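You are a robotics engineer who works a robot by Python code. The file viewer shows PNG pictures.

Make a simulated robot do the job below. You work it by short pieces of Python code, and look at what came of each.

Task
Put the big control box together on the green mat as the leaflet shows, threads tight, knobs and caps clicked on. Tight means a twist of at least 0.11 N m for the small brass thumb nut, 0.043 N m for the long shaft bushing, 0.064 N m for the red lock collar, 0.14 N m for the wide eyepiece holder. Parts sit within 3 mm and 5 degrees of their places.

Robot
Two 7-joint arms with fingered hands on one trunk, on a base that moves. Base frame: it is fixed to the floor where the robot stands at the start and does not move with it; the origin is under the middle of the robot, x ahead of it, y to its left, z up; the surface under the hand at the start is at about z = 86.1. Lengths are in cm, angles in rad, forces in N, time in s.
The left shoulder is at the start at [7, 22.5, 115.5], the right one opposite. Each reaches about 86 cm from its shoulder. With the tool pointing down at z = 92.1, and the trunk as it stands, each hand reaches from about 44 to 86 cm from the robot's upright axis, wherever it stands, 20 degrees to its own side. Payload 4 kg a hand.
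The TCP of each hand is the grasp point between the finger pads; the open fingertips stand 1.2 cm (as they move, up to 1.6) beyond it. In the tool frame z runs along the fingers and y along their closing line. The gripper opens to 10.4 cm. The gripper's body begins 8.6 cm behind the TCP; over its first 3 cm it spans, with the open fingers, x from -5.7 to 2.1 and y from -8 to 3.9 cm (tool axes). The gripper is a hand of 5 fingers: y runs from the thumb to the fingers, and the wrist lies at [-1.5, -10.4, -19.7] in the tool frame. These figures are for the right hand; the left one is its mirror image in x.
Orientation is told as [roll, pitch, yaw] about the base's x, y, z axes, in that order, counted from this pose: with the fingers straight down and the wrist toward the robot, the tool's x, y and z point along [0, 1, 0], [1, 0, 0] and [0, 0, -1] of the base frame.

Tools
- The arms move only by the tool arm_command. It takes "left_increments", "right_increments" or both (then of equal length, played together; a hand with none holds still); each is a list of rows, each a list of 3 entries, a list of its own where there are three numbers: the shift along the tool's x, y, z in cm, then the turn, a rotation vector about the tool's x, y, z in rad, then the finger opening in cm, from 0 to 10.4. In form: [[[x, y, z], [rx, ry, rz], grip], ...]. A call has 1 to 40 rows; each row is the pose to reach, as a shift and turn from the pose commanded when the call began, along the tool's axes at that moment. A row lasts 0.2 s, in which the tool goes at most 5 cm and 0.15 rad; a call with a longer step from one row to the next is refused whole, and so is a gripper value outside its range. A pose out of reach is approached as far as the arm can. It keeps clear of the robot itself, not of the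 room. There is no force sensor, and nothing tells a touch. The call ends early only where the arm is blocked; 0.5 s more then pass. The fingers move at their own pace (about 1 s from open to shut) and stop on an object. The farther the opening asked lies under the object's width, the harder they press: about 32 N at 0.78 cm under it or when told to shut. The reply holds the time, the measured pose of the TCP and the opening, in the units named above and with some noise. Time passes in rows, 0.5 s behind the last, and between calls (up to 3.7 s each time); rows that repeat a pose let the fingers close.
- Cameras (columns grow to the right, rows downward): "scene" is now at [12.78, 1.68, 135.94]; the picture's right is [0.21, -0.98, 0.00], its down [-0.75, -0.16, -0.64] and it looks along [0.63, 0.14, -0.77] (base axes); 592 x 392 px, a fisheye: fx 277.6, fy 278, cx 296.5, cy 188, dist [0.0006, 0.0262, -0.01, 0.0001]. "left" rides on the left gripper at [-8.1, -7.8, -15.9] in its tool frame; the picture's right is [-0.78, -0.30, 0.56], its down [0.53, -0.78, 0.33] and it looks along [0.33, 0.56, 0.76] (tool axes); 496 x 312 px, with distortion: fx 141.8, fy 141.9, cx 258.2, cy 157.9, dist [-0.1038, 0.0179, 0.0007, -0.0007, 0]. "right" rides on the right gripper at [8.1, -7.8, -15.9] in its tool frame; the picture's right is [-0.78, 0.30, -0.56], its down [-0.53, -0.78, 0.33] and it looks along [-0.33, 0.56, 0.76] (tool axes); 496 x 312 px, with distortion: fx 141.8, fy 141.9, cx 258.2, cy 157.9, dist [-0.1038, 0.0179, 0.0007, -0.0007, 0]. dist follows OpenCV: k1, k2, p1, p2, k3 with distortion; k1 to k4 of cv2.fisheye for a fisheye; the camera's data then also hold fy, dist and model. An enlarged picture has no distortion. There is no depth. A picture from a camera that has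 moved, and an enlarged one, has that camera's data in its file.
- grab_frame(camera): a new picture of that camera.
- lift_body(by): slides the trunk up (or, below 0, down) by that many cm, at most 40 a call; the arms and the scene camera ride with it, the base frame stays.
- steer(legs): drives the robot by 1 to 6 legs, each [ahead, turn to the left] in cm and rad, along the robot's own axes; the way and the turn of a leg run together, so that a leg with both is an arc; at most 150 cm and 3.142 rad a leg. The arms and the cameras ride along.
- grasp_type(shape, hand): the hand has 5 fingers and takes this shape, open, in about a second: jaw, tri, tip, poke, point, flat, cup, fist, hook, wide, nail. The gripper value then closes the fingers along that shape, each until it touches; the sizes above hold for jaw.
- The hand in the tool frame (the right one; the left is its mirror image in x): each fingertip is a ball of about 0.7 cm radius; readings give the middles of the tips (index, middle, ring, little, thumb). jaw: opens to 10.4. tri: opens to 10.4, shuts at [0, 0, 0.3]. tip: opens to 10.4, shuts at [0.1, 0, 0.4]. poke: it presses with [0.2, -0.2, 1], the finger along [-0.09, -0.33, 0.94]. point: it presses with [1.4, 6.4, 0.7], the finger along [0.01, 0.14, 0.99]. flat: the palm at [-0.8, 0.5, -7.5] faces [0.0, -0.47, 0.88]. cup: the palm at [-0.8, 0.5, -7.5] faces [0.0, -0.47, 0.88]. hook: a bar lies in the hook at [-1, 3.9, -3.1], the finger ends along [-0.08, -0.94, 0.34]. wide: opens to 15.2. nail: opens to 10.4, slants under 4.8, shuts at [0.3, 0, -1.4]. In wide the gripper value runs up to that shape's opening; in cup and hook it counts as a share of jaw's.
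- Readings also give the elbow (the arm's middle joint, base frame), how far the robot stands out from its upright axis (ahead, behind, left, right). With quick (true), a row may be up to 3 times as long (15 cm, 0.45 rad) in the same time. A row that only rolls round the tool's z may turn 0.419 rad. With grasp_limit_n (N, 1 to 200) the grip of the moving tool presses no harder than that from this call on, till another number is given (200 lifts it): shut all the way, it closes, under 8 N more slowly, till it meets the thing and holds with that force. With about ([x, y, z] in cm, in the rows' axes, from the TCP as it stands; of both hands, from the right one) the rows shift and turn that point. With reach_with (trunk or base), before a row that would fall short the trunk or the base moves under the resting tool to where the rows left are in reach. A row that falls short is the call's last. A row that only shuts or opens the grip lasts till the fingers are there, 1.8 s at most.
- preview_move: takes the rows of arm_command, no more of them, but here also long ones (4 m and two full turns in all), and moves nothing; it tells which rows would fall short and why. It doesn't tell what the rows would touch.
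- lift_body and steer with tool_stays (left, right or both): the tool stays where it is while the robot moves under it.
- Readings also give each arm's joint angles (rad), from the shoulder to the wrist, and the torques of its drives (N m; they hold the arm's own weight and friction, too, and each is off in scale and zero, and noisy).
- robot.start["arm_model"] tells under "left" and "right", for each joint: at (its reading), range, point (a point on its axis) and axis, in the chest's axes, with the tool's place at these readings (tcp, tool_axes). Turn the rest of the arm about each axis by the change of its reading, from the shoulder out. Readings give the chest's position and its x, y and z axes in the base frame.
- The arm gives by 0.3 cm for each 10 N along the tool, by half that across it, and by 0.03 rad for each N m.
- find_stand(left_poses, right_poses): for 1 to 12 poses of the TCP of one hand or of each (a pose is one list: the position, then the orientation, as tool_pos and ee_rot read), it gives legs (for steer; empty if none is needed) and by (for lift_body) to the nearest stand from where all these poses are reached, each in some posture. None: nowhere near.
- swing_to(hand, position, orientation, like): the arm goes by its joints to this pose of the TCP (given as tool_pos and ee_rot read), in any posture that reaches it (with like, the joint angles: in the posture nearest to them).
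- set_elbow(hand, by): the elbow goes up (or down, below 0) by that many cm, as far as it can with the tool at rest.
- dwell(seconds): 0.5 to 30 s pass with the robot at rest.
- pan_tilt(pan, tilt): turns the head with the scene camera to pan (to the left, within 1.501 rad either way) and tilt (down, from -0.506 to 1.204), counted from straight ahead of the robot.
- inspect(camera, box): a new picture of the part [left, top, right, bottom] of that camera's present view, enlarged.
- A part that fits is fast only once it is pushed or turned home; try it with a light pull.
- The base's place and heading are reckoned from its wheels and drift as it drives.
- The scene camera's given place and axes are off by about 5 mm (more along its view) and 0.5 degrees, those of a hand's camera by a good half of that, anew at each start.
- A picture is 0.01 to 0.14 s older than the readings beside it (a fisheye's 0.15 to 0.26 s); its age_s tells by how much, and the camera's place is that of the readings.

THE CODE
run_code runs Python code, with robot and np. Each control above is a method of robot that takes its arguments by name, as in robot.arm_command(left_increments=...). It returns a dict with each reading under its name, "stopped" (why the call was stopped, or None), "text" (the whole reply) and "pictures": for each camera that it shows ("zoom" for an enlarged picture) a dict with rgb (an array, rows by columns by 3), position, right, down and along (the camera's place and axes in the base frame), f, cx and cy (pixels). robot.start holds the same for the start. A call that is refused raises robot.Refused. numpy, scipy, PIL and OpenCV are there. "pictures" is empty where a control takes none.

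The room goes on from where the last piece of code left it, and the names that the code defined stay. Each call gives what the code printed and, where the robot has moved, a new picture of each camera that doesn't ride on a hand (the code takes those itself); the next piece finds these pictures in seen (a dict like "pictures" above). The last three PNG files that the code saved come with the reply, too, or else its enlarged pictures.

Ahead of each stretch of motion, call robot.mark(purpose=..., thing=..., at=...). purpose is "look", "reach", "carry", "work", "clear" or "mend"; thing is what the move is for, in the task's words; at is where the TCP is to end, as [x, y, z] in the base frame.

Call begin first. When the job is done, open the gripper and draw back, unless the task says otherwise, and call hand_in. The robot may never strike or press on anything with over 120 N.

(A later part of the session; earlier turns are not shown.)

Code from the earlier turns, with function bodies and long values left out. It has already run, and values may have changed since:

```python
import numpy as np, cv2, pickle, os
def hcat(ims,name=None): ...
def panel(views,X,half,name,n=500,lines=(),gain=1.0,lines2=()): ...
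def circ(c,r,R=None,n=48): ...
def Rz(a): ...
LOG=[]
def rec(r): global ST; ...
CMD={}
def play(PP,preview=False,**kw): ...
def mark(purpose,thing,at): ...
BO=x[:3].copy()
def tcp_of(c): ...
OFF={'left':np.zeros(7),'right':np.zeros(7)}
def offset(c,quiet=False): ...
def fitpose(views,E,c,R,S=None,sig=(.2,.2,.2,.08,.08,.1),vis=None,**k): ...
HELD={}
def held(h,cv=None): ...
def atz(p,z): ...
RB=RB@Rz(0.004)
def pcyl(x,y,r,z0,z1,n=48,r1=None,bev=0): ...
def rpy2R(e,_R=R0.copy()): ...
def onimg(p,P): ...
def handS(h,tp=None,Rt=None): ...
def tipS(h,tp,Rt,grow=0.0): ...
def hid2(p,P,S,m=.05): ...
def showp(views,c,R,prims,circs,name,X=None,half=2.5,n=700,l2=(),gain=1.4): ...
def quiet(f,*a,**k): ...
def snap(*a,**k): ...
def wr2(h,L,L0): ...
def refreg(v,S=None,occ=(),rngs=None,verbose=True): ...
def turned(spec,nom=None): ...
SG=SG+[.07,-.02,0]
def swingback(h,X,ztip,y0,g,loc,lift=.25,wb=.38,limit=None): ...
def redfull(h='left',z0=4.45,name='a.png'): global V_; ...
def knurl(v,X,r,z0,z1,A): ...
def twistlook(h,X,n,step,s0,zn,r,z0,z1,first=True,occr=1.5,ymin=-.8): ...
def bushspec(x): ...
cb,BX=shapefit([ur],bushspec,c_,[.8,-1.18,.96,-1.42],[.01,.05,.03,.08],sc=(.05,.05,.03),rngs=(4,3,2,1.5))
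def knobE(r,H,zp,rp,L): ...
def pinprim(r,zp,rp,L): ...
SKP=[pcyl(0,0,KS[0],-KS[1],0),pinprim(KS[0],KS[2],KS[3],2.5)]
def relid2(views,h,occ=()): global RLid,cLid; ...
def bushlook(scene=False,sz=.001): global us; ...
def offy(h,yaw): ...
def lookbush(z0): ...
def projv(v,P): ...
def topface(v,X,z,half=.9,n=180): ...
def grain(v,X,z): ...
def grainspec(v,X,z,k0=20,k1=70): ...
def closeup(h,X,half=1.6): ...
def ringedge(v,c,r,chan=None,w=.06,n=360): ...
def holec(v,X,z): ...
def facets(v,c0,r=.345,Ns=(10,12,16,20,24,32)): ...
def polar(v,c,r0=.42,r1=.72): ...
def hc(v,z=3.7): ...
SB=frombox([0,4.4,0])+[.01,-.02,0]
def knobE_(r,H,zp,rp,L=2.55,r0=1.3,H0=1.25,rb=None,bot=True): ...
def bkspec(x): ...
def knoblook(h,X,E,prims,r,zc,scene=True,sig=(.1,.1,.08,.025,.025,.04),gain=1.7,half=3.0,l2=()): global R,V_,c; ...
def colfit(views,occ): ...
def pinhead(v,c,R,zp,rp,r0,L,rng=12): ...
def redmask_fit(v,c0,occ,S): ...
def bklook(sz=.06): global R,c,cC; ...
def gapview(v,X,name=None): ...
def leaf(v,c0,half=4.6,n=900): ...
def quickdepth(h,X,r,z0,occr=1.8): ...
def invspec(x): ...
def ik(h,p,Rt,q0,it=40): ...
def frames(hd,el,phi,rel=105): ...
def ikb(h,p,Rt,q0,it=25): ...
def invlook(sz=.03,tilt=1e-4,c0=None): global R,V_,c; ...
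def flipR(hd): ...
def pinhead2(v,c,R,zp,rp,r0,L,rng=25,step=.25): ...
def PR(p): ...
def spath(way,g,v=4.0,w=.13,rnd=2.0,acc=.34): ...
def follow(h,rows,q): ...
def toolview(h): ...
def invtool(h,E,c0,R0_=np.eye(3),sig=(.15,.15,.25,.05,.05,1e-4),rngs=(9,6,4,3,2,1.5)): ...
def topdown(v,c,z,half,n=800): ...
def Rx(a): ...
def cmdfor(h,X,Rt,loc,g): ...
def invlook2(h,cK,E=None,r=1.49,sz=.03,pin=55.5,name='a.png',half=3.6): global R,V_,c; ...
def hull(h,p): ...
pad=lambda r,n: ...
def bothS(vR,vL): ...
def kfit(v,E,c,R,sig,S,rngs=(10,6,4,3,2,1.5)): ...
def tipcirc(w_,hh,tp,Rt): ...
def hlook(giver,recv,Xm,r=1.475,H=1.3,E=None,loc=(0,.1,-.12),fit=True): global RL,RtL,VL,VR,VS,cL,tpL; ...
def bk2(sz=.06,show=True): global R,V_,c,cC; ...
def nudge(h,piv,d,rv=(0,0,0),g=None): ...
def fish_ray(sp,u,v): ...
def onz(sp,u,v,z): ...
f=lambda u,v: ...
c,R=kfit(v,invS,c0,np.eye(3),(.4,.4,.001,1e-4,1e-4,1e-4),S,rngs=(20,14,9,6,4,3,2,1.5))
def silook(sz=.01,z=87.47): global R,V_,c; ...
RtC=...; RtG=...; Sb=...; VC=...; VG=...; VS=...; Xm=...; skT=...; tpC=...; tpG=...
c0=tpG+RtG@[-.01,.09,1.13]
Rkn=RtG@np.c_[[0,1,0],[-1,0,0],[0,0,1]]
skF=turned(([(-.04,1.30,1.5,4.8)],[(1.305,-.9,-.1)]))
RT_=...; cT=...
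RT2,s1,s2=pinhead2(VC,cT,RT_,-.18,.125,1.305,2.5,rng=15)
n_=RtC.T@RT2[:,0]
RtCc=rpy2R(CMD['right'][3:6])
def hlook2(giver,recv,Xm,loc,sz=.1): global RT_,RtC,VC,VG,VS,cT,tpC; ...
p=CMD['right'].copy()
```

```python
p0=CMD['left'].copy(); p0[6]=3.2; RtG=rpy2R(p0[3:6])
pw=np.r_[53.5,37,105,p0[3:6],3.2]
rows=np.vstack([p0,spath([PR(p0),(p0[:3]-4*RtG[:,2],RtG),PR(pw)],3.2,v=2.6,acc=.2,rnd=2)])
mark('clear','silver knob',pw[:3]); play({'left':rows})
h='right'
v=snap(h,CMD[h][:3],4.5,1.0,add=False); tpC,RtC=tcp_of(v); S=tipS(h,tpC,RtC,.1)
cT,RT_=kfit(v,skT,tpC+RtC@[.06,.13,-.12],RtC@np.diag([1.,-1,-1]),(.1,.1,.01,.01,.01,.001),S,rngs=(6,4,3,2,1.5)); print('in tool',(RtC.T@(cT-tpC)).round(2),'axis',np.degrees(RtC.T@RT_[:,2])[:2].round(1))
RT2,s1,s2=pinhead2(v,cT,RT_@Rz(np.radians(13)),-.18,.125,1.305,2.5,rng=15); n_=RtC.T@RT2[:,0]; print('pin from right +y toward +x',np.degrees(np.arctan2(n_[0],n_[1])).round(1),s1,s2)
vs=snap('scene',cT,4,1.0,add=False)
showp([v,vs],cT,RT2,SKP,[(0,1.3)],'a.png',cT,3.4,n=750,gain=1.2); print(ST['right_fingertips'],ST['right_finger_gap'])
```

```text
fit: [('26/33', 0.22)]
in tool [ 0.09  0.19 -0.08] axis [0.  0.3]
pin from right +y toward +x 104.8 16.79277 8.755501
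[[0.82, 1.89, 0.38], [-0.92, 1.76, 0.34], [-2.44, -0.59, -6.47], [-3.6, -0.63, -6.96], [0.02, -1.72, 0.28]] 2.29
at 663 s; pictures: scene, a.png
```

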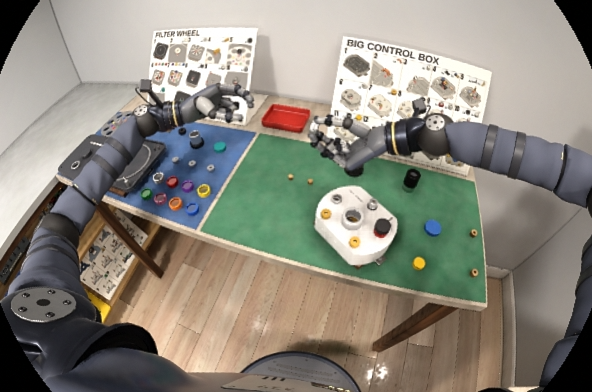

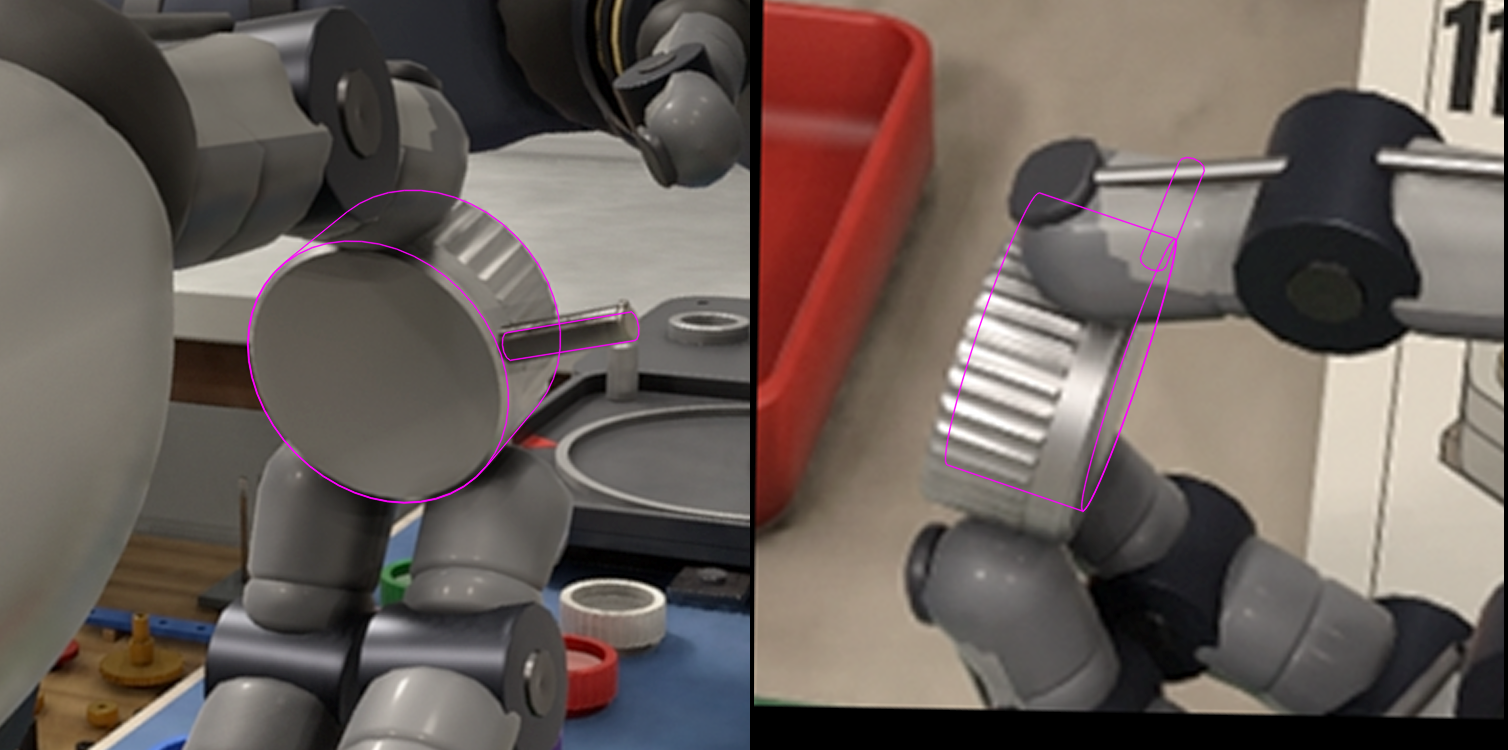

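```python
BKOCC=[pcyl(SG[0],SG[1],1.6,93,95),pcyl(SG[0]+1.9,SG[1]-.9,.9,94.3,94.9)]
vb=refreg(snap('scene',BO+[0,0,2],12,1.2,add=False),handS('right'),BKOCC,verbose=True)
vl=refreg(snap('left',BO+[0,0,2],12,1.2,add=False),np.vstack([handS('right'),handS('left')]),BKOCC,verbose=True)
cBu=SB+[0,0,3.65]
hcat([panel([w_],SB+[0,0,3],2.0,'t.png',800,gain=1.1,lines=[circ(cBu,.8),circ(SB+[0,0,2.26],1.0),circ(SB+[0,0,2.0],1.17)]) for w_ in (vb,vl)],'a.png')
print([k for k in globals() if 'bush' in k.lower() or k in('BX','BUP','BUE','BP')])
```

```text
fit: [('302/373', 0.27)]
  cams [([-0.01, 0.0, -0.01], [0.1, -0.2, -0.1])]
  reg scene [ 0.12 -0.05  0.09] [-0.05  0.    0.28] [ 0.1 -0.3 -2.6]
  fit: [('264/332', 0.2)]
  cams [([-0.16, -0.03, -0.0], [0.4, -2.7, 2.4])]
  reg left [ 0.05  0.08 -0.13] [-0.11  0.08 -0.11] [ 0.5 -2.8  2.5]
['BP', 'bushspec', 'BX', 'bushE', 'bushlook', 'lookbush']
at 663 s; pictures: t.png, a.png
```

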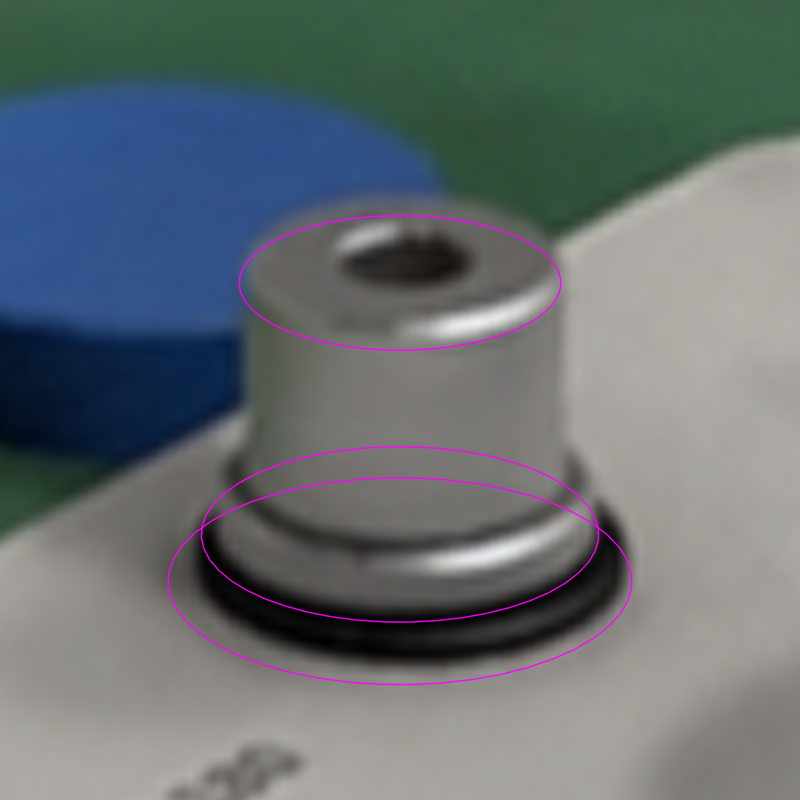

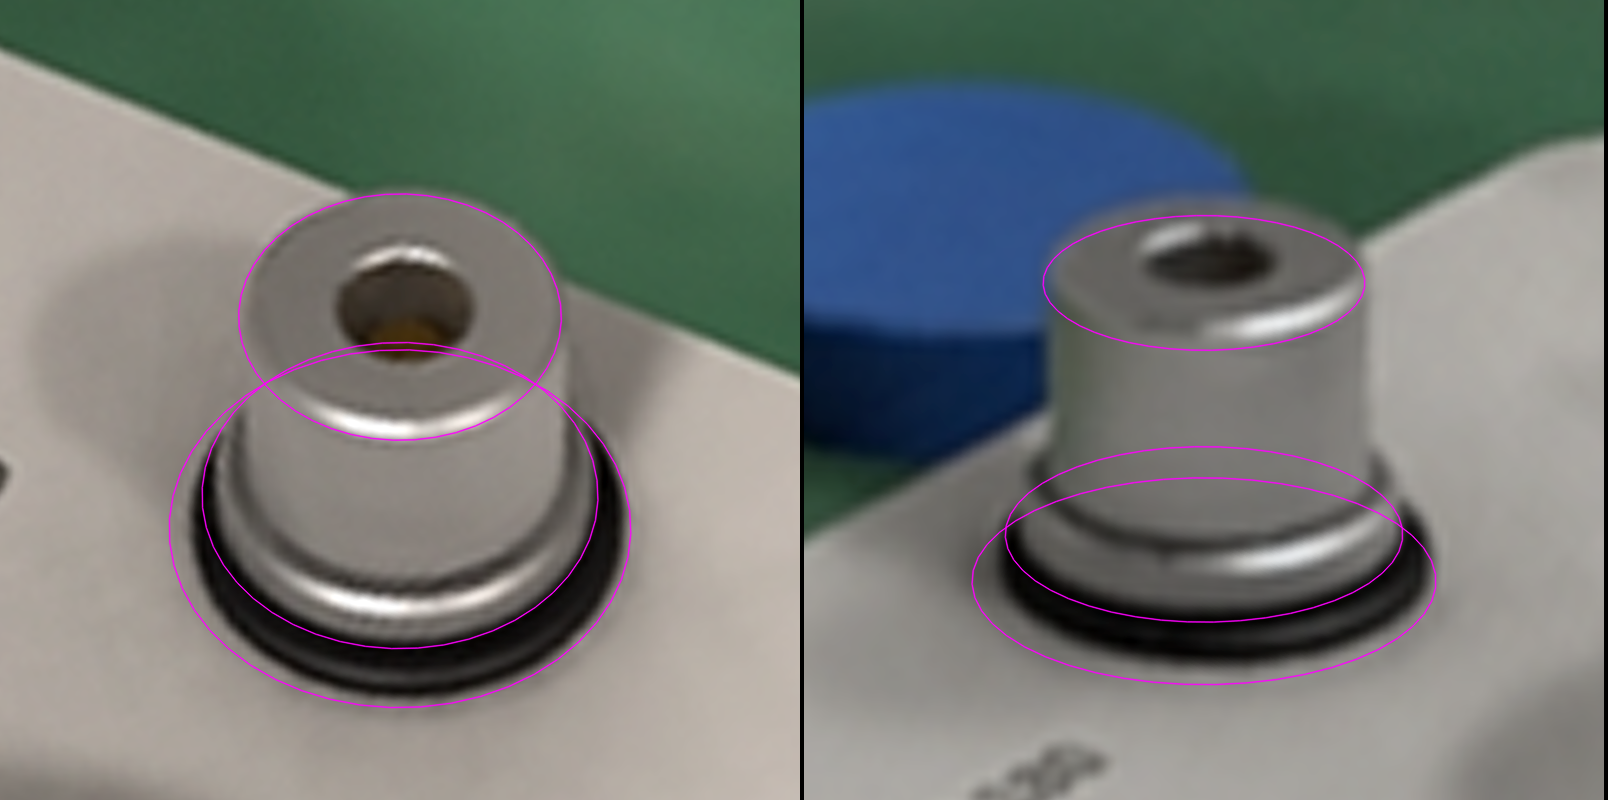

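```python
h='right'; cBu=SB+[-.025,-.025,3.69]
Rloc=np.diag([1.,-1,-1])@Rz(np.radians(-90+105.3)); HELD[h]=(np.array([.08,.19,-.10]),Rloc); OFF[h][:3]=[.12,-.18,0]
Rp=rpy2R([0,0,np.radians(-130.7)]); pP=cmdfor(h,cBu+[0,0,1.3+.55],Rp,HELD[h][0],1.65); print(pP.round(2))
rows=spath([PR(CMD[h]),PR(atz(pP,99.5)),PR(pP)],1.65,v=2.0,w=.125,rnd=2.5)
print(len(rows),[float(round(hull(h,p)[:,2].min(),1)) for p in rows[::2]]); pv=play({h:rows},preview=True); print(pv[:300])
print([float(round(min(np.linalg.norm(hull(h,p)[:,None]-hull('left',CMD['left'])[None],axis=2).ravel()),1)) for p in rows[::2]])
a=follow(h,rows,np.array(ST['right_joint angles'])); print(a[0].round(2),a[1:4],a[4].round(0))
```

```text
[51.43  6.45 95.56  0.    0.   -2.28  1.65]
20 [97.1, 98.6, 98.7, 99.2, 98.9, 98.6, 98.4, 98.3, 97.6, 95.0]
every row is in reach
right fingertips at the last pose, as now bent (base frame): [[50.9, 4.5, 95.2], [49.6, 5.6, 95.3], [49.9, 8.5, 102.0], [49.1, 9.2, 102.5], [52.5, 7.7, 95.3]]
[14.2, 16.0, 17.1, 18.3, 19.7, 19.7, 19.3, 19.5, 19.8, 17.3]
[ 1.83  0.11 -2.    1.25 -0.92  1.88  0.44] (np.float64(4.308352016705507e-14), np.float64(0.10612948968184788), np.float64(0.12599921357743482)) [[ 14. -13. 115.]
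 [ 16. -20. 115.]
 [ 25. -18. 118.]
 [ 47. -13. 123.]
 [ 52.  -4. 121.]
 [ 57.  15. 115.]
 [ 55.  13. 111.]]
at 663 s; pictures: scene
```

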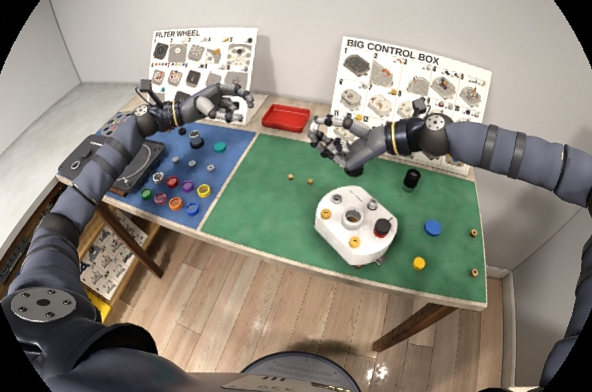

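```python
mark('carry','silver knob',pP[:3]); play({h:np.vstack([rows,pP])})
print(ST['right_tool_pos'],ST['right_fingertips'],ST['right_finger_gap'],ST['right_joint angles'])
def skviews():
    global V_,c,R,Sk
    v=snap(h,BO+[1.5,-1.5,2],11,1.2,add=False); S=handS(h,*tcp_of(v)); c,R=held(h,v); occ=[(P*1.1)@R.T+c for P in SKP]+BKOCC; v=refreg(v,S,occ,verbose=False); offset(v,quiet=True)
    vs=refreg(snap('scene',BO+[0,0,2],12,1.2,add=False),S,occ,verbose=False)
    vl=refreg(snap('left',BO+[0,0,2],12,1.2,add=False),np.vstack([S,handS('left')]),occ,verbose=False)
    V_=[v,vs,vl]; c,R=held(h,v); Sk=tipS(h,*tcp_of(v),.12)
skviews(); print((c-cBu).round(2))
L2=[circ(cBu,.8),circ(cBu-[0,0,1.15],.8),circ(SB+[-.06,-.06,2.08],1.09)]
showp(V_,c,R,SKP,[(0,1.3)],'a.png',cBu+[0,0,.3],2.8,n=650,gain=1.1,l2=L2)
```

```text
[51.32, 6.45, 95.54] [[0.82, 1.89, 0.38], [-0.92, 1.76, 0.34], [-2.44, -0.59, -6.47], [-3.6, -0.63, -6.96], [0.02, -1.72, 0.28]] 2.29 [1.951, 0.054, -2.196, 1.262, -0.756, 1.775, 0.344]
[-0.05  0.13  1.82]
at 667 s; pictures: scene, a.png
```

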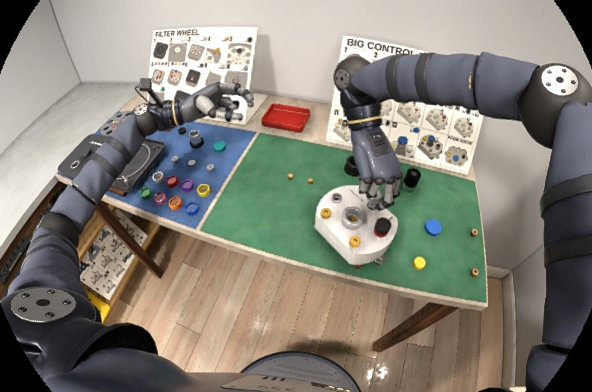

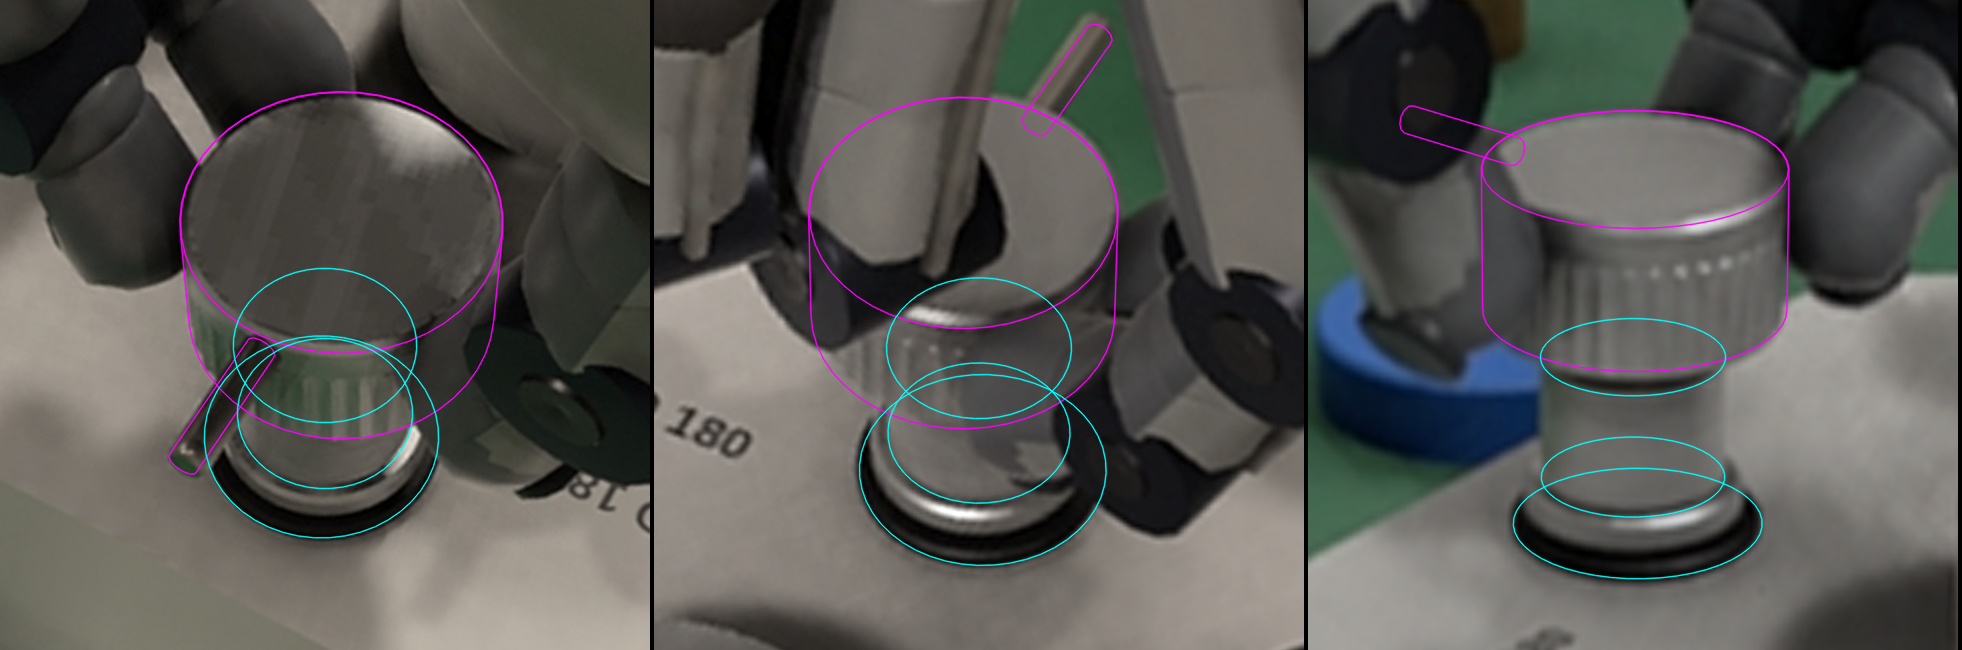

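```python
def skfit(sz=.06,show=True,look=True):
    global c,R
    if look: skviews()
    S2=handS(h,*tcp_of(V_[0]))
    vis=lambda p,P:onimg(p,P)&(~hid2(p,P,Sk) if p['cam']==h else ~hid2(p,P,S2))
    c,R=held(h,V_[0]); c,R=fitpose(V_,skT,c,R,None,(.05,.05,sz,.008,.008,1e-4),vis,rngs=(4,3,2,1.5))
    out=[]
    for w_ in V_[:2]:
        Rq,s1,s2=pinhead2(w_,c,R,-.18,.125,1.305,2.5,rng=8); n=RB.T@Rq[:,0]; out.append(round(np.degrees(np.arctan2(n[1],n[0]))-90,1))
    tp,Rt=tcp_of(V_[0])
    print('off',OFF[h][:3].round(2),'top',(c-cBu).round(3),'bottom',(c+R@[0,0,-1.29]-cBu).round(3),'lean',np.degrees(R[:2,2]).round(1),'pointer off v',out,'in tool',(Rt.T@(c-tp)).round(2))
    if show: showp(V_,c,Rq,SKP,[(0,1.3)],'a.png',cBu+[0,0,.1],2.5,n=650,gain=1.2,l2=L2)
np.set_printoptions(precision=3,suppress=True)
skfit(look=False)
```

```text
fit: [('18/31', 0.32), ('27/28', 0.19)]
off [ 0.07 -0.05 -0.03] top [-0.045  0.166  1.795] bottom [-0.037  0.115  0.507] lean [-0.3  2.3] pointer off v [np.float64(-1.2), np.float64(1.8)] in tool [ 0.06  0.16 -0.07]
at 667 s; pictures: a.png
```

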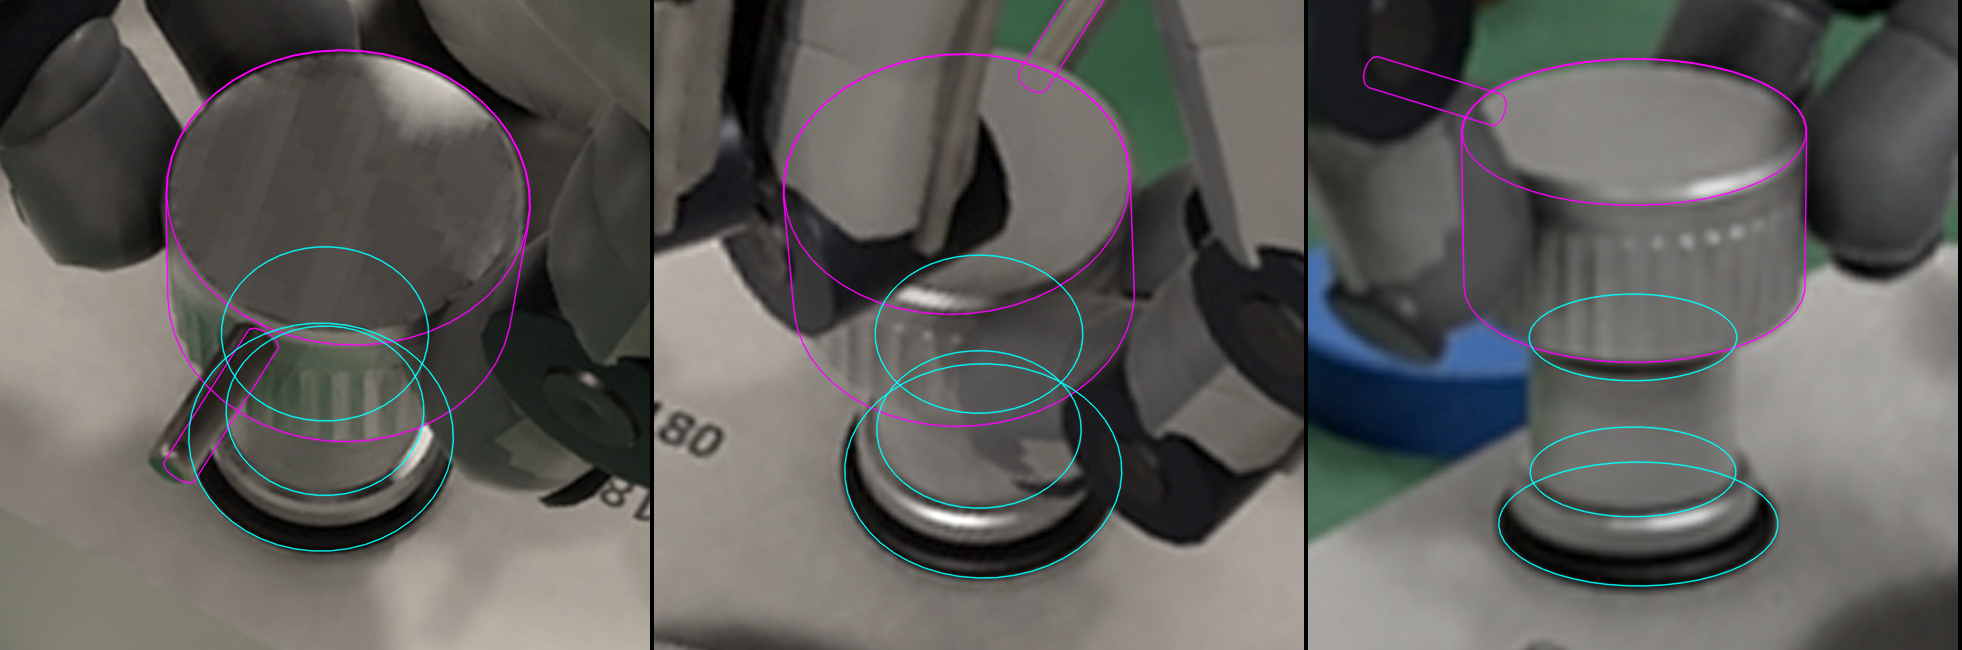

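```python
p=nudge(h,c,[.04,-.14,-.3])
play({h:np.vstack([spath([PR(CMD[h]),PR(p)],p[6],v=.17),p,p])}); L0=LOG[-1]
def skfit(sz=.06,show=True,look=True,tilt=.002):
    global c,R
    if look: skviews()
    S2=handS(h,*tcp_of(V_[0]))
    vis=lambda p,P:onimg(p,P)&(~hid2(p,P,Sk) if p['cam']==h else ~hid2(p,P,S2))
    c,R=held(h,V_[0]); print('pred',(c-cBu).round(3)); c,R=fitpose(V_,skT,c,R,None,(.05,.05,sz,tilt,tilt,1e-4),vis,rngs=(4,3,2,1.5))
    out=[]
    for w_ in V_[:2]:
        Rq,s1,s2=pinhead2(w_,c,R,-.18,.125,1.305,2.5,rng=8); n=RB.T@Rq[:,0]; out.append(float(round(np.degrees(np.arctan2(n[1],n[0]))-90,1)))
    tp,Rt=tcp_of(V_[0])
    print('off',OFF[h][:3].round(2),'top',(c-cBu).round(3),'bottom',(c+R@[0,0,-1.29]-cBu).round(3),'lean',np.degrees(R[:2,2]).round(1),'pointer off v',out,'in tool',(Rt.T@(c-tp)).round(2))
    if show: showp(V_,c,R,SKP,[(0,1.3)],'a.png',cBu+[0,0,.1],2.5,n=650,gain=1.2,l2=L2)
skfit()
```

```text
pred [-0.069  0.018  1.509]
  fit: [('24/31', 0.21), ('16/28', 0.68)]
off [ 0.01 -0.02 -0.04] top [-0.057  0.023  1.488] bottom [-0.054  0.03   0.198] lean [-0.1 -0.3] pointer off v [-1.1, 2.4] in tool [ 0.09  0.18 -0.08]
at 668 s; pictures: scene, a.png
```

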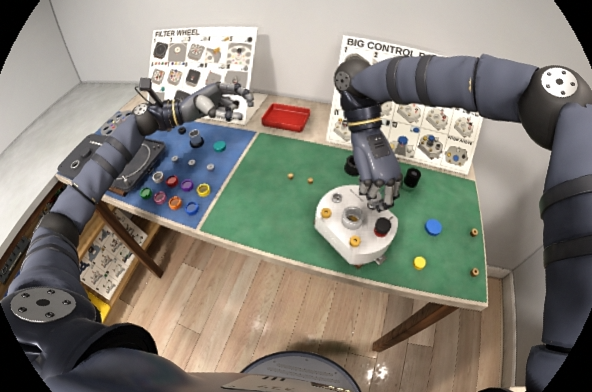

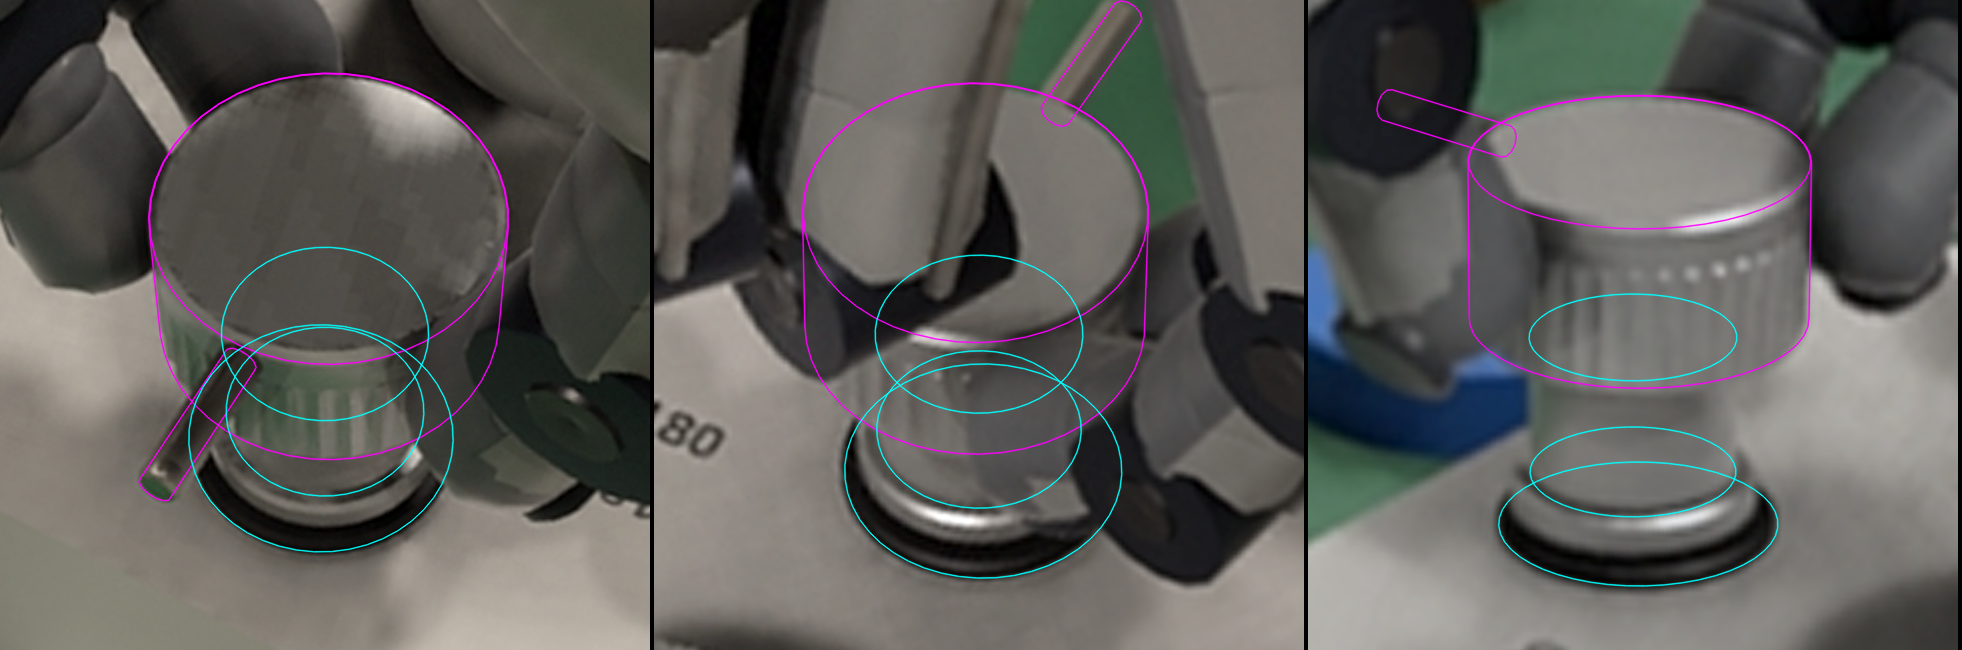

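```python
p1=nudge(h,c,[.08,-.03,-.06]); p=nudge(h,c,[.08,-.03,-.36])
play({h:np.vstack([p1,p1,spath([PR(p1),PR(p)],p[6],v=.12),p,p])})
skfit(sz=.1); wr2(h,LOG[-1],L0); print(ST['right_fingertips'],ST['right_finger_gap'])
```

```text
pred [ 0.08  -0.046  1.356]
  fit: [('20/24', 0.15), ('17/25', 0.65)]
off [ 0.08 -0.06  0.17] top [ 0.07  -0.028  1.439] bottom [ 0.07  -0.023  0.149] lean [ 0.  -0.2] pointer off v [2.3, 2.0] in tool [ 0.06  0.18 -0.18]
  F tool [0.  0.3 4. ] Mz -0.013 +- 0.056 res [-0.2  0.9  0.4  0.3  0.  -0.1 -0. ]
[[0.91, 1.7, 0.29], [-0.92, 1.76, 0.34], [-2.44, -0.59, -6.47], [-3.6, -0.63, -6.96], [0.02, -1.72, 0.28]] 2.29
at 670 s; pictures: scene, a.png
```

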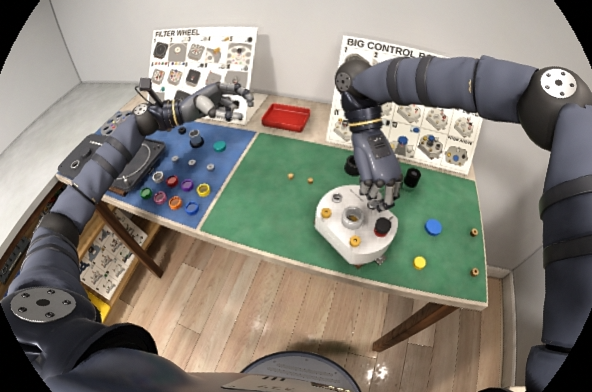

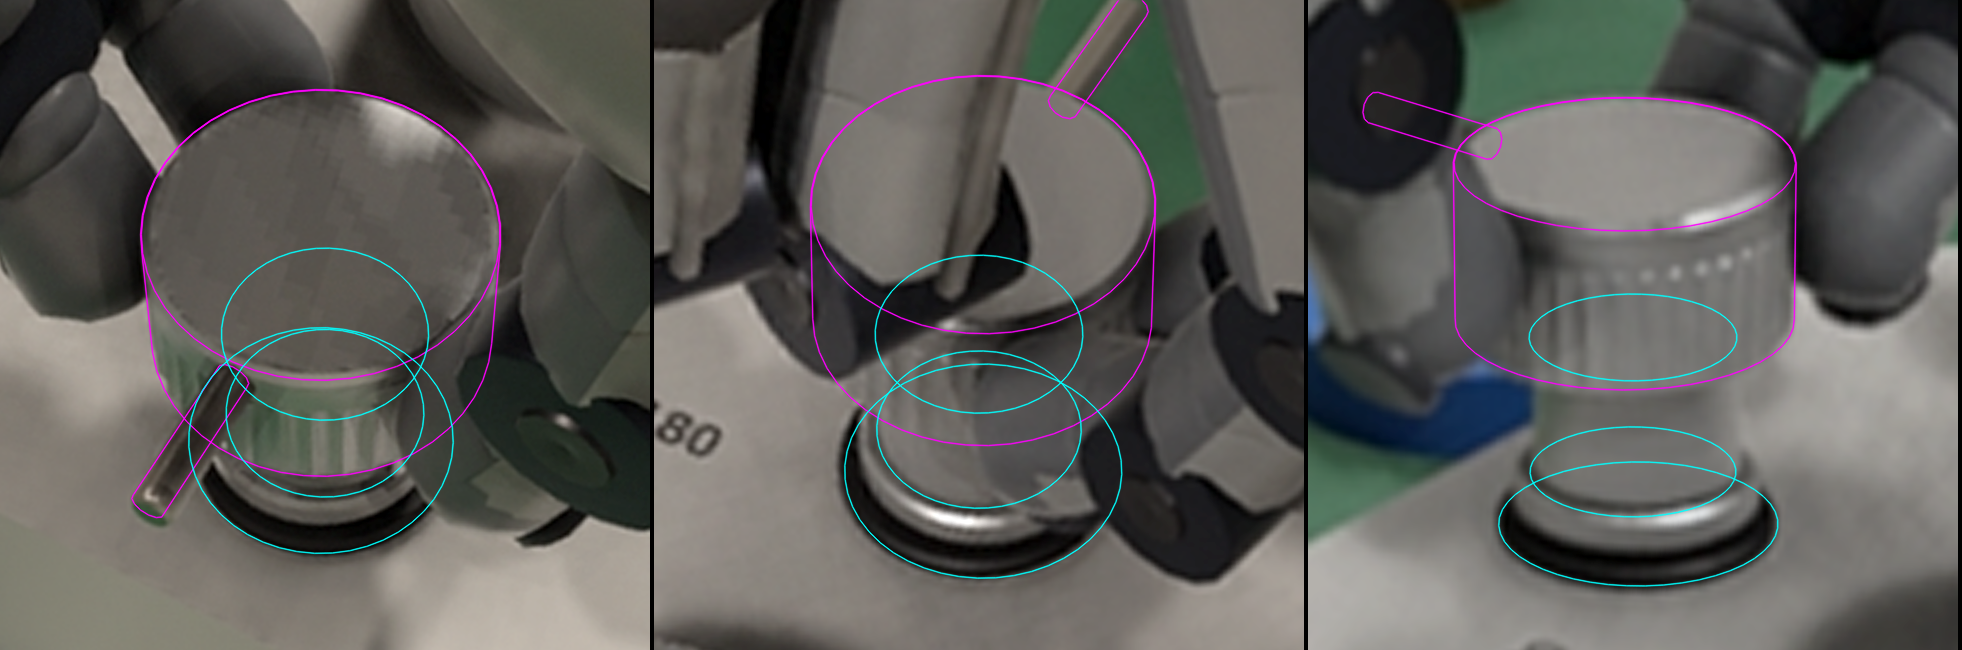

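```python
p1=nudge(h,c,[0,0,.2]); p=nudge(h,c,[-.10,.015,.2])
play({h:np.vstack([p1,p1,p,p,p])})
skfit(sz=.1); wr2(h,LOG[-1],L0); print(ST['right_fingertips'],ST['right_finger_gap'])
def sideprof(v,X,zs,half=1.8,n=721):
    """brightness profiles across the axis X at heights zs, as seen from v"""
    r=np.cross(X-v['position'],[0,0,1]); r/=np.linalg.norm(r); s=np.linspace(-half,half,n); out=[]
    for z in zs:
        uv=projv(v,X+np.outer(s,r)+[0,0,z]).astype(np.float32); out.append(cv2.remap(v['rgb'].astype(np.float32),uv[None,:,0],uv[None,:,1],cv2.INTER_CUBIC)[0])
    return s,np.array(out),r
def edges_at(v,X,zs,cands,w=.14):
    s,P,r=sideprof(v,X,zs); G=np.linalg.norm(np.gradient(cv2.GaussianBlur(P,(1,1),0).mean(0),axis=0),axis=1); G=np.convolve(G,np.hanning(9)/np.hanning(9).sum(),'same')
    return [float(round(s[np.argmax(G*(abs(s-c_)<w))],3)) for c_ in cands],r
print('left cam: shank',edges_at(V_[2],cBu,np.linspace(-.85,-.5,8),(-.8,.8)),'knob',edges_at(V_[2],cBu,np.linspace(.25,.9,8),(1.305,))[0])
```

```text
pred [-0.032  0.009  1.414]
  fit: [('20/24', 0.15), ('12/25', 0.57)]
off [ 0.07 -0.02  0.02] top [-0.031  0.009  1.418] bottom [-0.03   0.015  0.128] lean [-0.  -0.3] pointer off v [-0.9, 2.8] in tool [ 0.08  0.19 -0.1 ]
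  F tool [-0.5  0.2  1.7] Mz -0.009 +- 0.056 res [-0.7  0.3  0.8  0.3 -0.3  0.1  0.1]
[[0.91, 1.7, 0.29], [-0.92, 1.76, 0.34], [-2.44, -0.59, -6.47], [-3.6, -0.63, -6.96], [0.02, -1.72, 0.28]] 2.29
left cam: shank ([-0.75, 0.835], array([-0.977, -0.211,  0.   ])) knob [1.225]
at 671 s; pictures: scene, a.png
```

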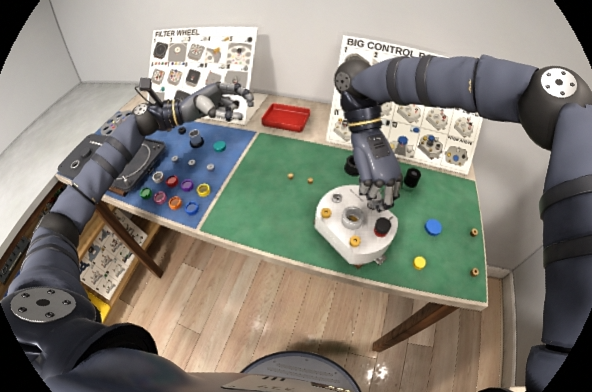

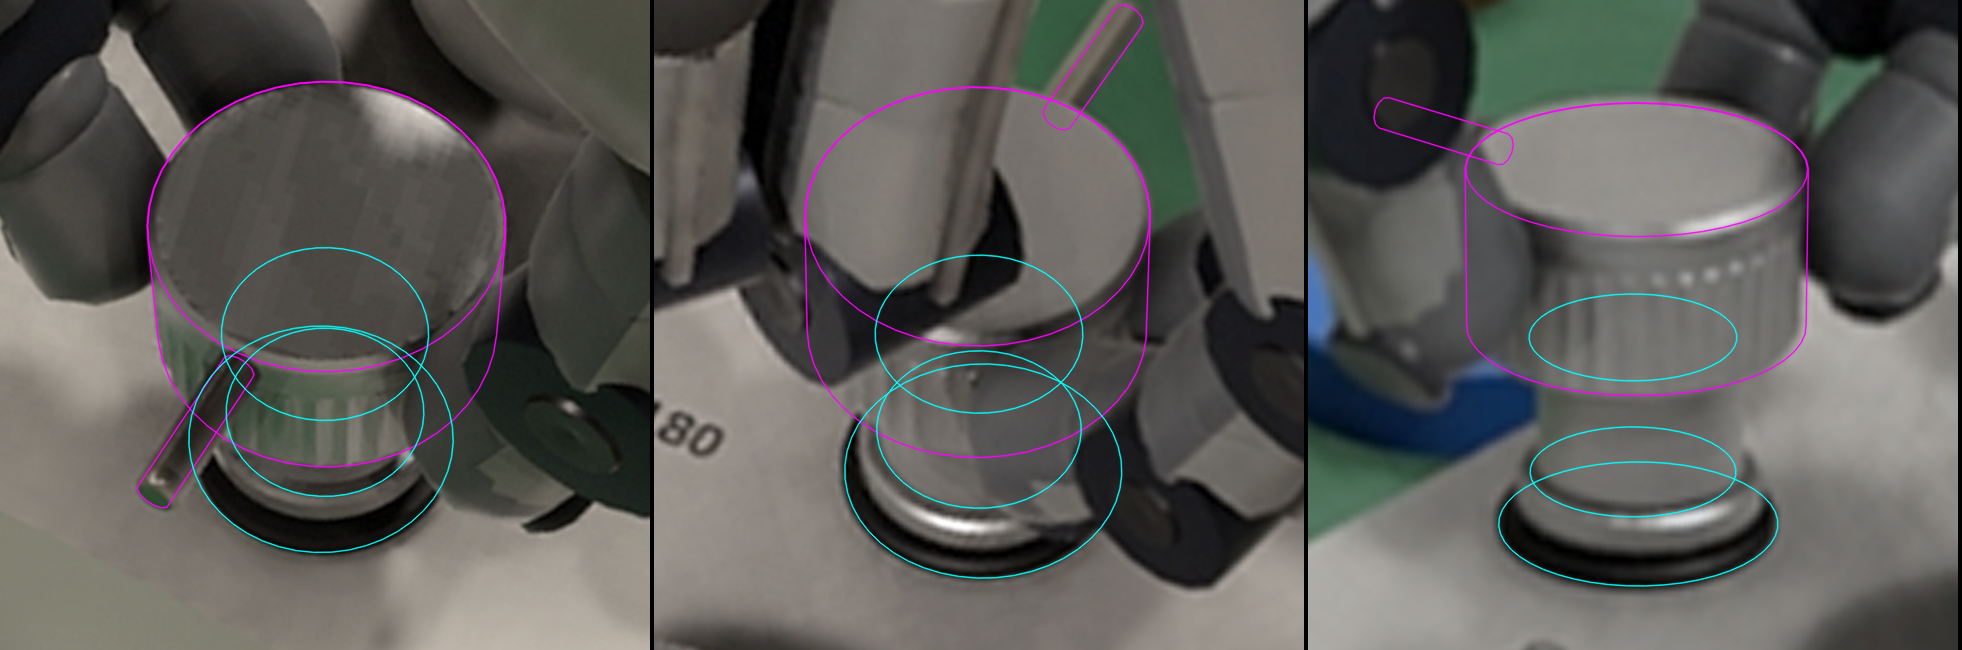

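```python
print(BX); 
hcat([panel([w_],SB+[0,0,2.7],1.6,'t.png',640,gain=1.5) for w_ in V_],'a.png')
hcat([panel([w_],SB+[0,0,2.7],1.6,'t.png',640,gain=1.5) for w_ in (vb,vl)],'b.png')
```

```text
[ 0.798 -1.139  0.959 -1.245]
at 671 s; pictures: a.png, t.png, b.png
```

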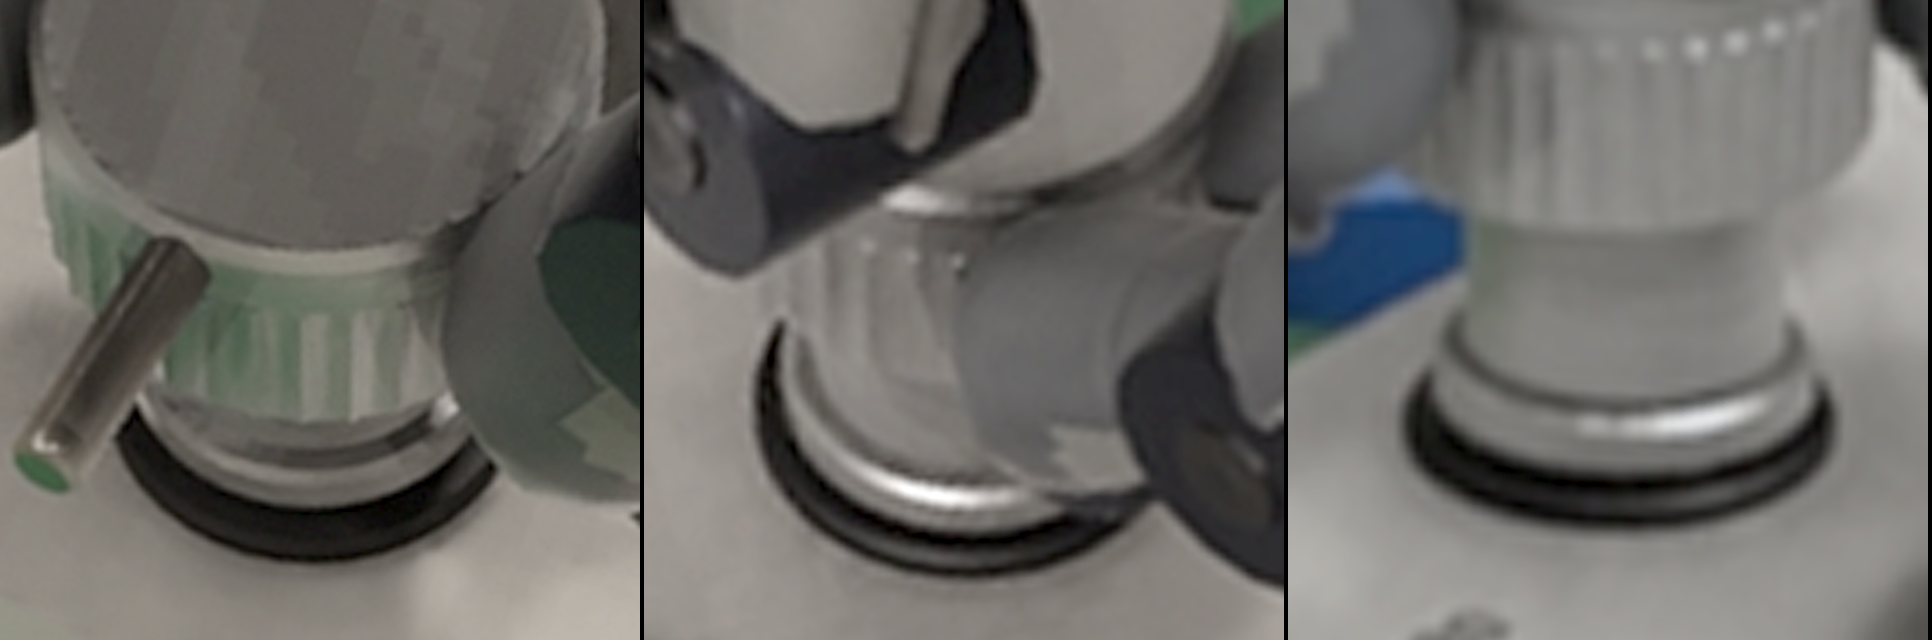

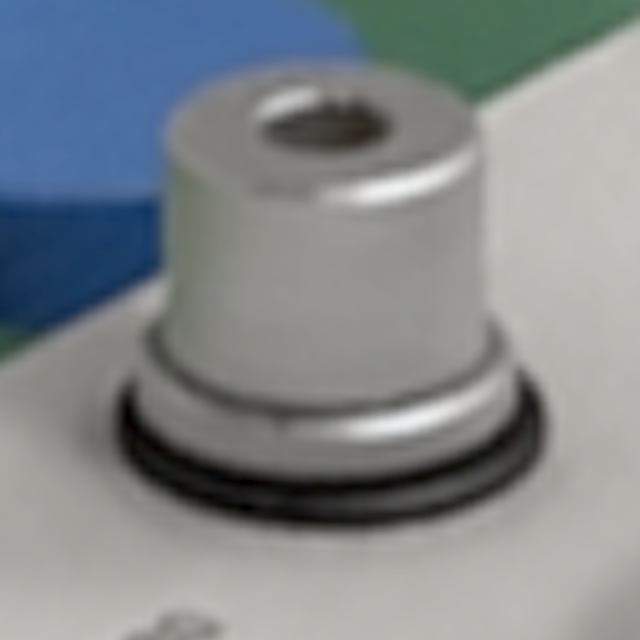

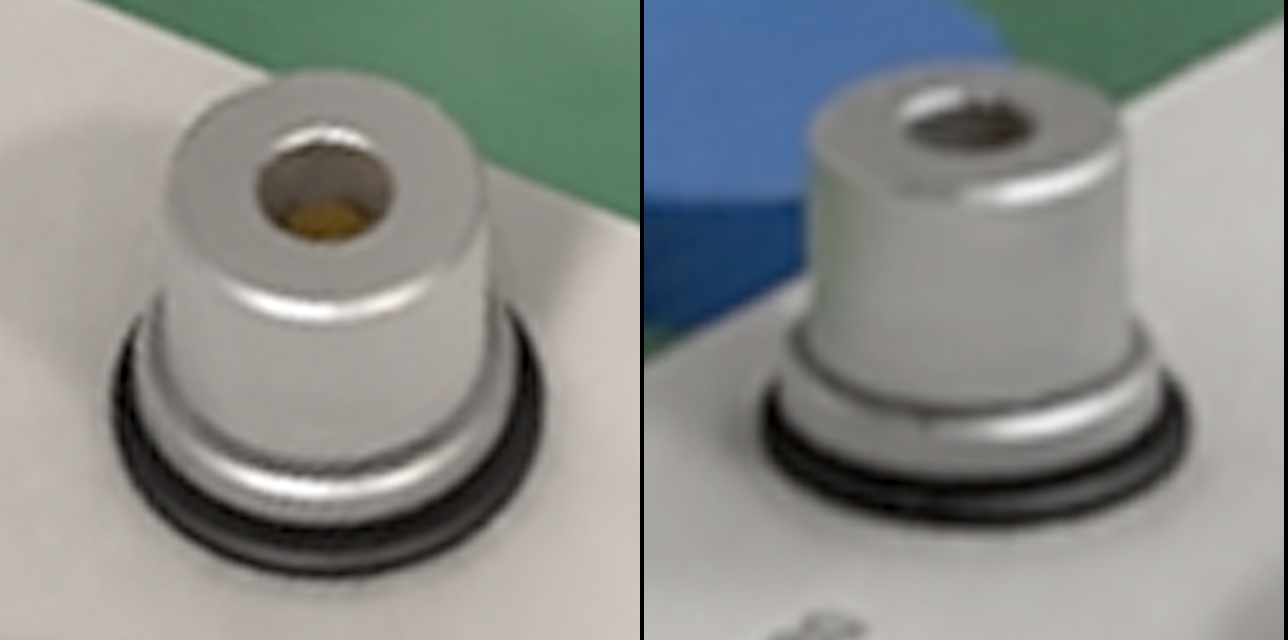

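```python
p1=nudge(h,c,[0,0,.17]); p=nudge(h,c,[-.05,-.015,.17])
play({h:np.vstack([p1,p1,p,p,p])})
footE=turned(([(0,.955,-1.25,1.25)],[]))
def lateral(v,E,X,S=None,rngs=(5,4,3,2,1.5),sig=.08,vis=None):
    r=np.cross(X-v['position'],[0,0,1]); r/=np.linalg.norm(r)
    cc,_=quiet(fitpose,[v],E,X,np.eye(3),None,(sig,sig,.03,1e-4,1e-4,1e-4),vis or (lambda p,P:onimg(p,P)&(~hid2(p,P,S) if S is not None else True)),rngs=rngs)
    return float((cc-X)@r),r,cc
foot0=cBu-[0,0,1.42]
print('free views: foot',[round(lateral(w_,footE,foot0)[0],3) for w_ in (vb,vl)],'top',[round(lateral(w_,turned(([(-.03,.8,1.5,4.8)],[(.8,-.8,-.15)])),cBu)[0],3) for w_ in (vb,vl)])
def relbush():
    out=[]
    for i,w_ in enumerate(V_):
        f,r,cf=lateral(w_,footE,foot0,Sk); ck=c+R@[0,0,-1.3]
        out.append((w_['cam'],r[:2].round(2).tolist(),'foot',round(f,3),'knob',round(float((ck-cBu)@r),3)))
    for o in out: print(o)
    print('left cam: shank',edges_at(V_[2],cBu,np.linspace(-.85,-.5,8),(-.76,.84))[0],'knob edge',edges_at(V_[2],cBu,np.linspace(.3,.6,8),(1.32,),.1)[0])
skfit(sz=.1,show=False); relbush(); wr2(h,LOG[-1],L0)
hcat([panel([w_],cBu+[0,0,-.3],1.8,'t.png',640,gain=1.5,lines=[circ(c,1.305,R),circ(c-1.35*R[:,2],1.305,R)],lines2=[circ(foot0,.955),circ(cBu,.8)]) for w_ in V_],'a.png')
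```

```text
free views: foot [-0.001, -0.006] top [0.006, -0.01]
pred [-0.031  0.043  1.502]
  fit: [('16/24', 0.31), ('25/27', 0.15)]
off [ 0.12  0.03 -0.06] top [-0.025  0.083  1.501] bottom [-0.025  0.021  0.212] lean [-0.   2.7] pointer off v [-1.2, 1.0] in tool [ 0.06  0.16 -0.1 ]
('right', [-0.05, 1.0], 'foot', 0.006, 'knob', 0.022)
('scene', [0.04, -1.0], 'foot', -0.008, 'knob', -0.021)
('left', [-0.98, -0.21], 'foot', -0.003, 'knob', 0.02)
left cam: shank [-0.815, 0.775] knob edge [1.295]
  F tool [ 0.4 -0.1  0.3] Mz -0.025 +- 0.056 res [-0.  -0.   0.6  0.6 -0.3 -0.   0.2]
at 673 s; pictures: scene, t.png, a.png
```

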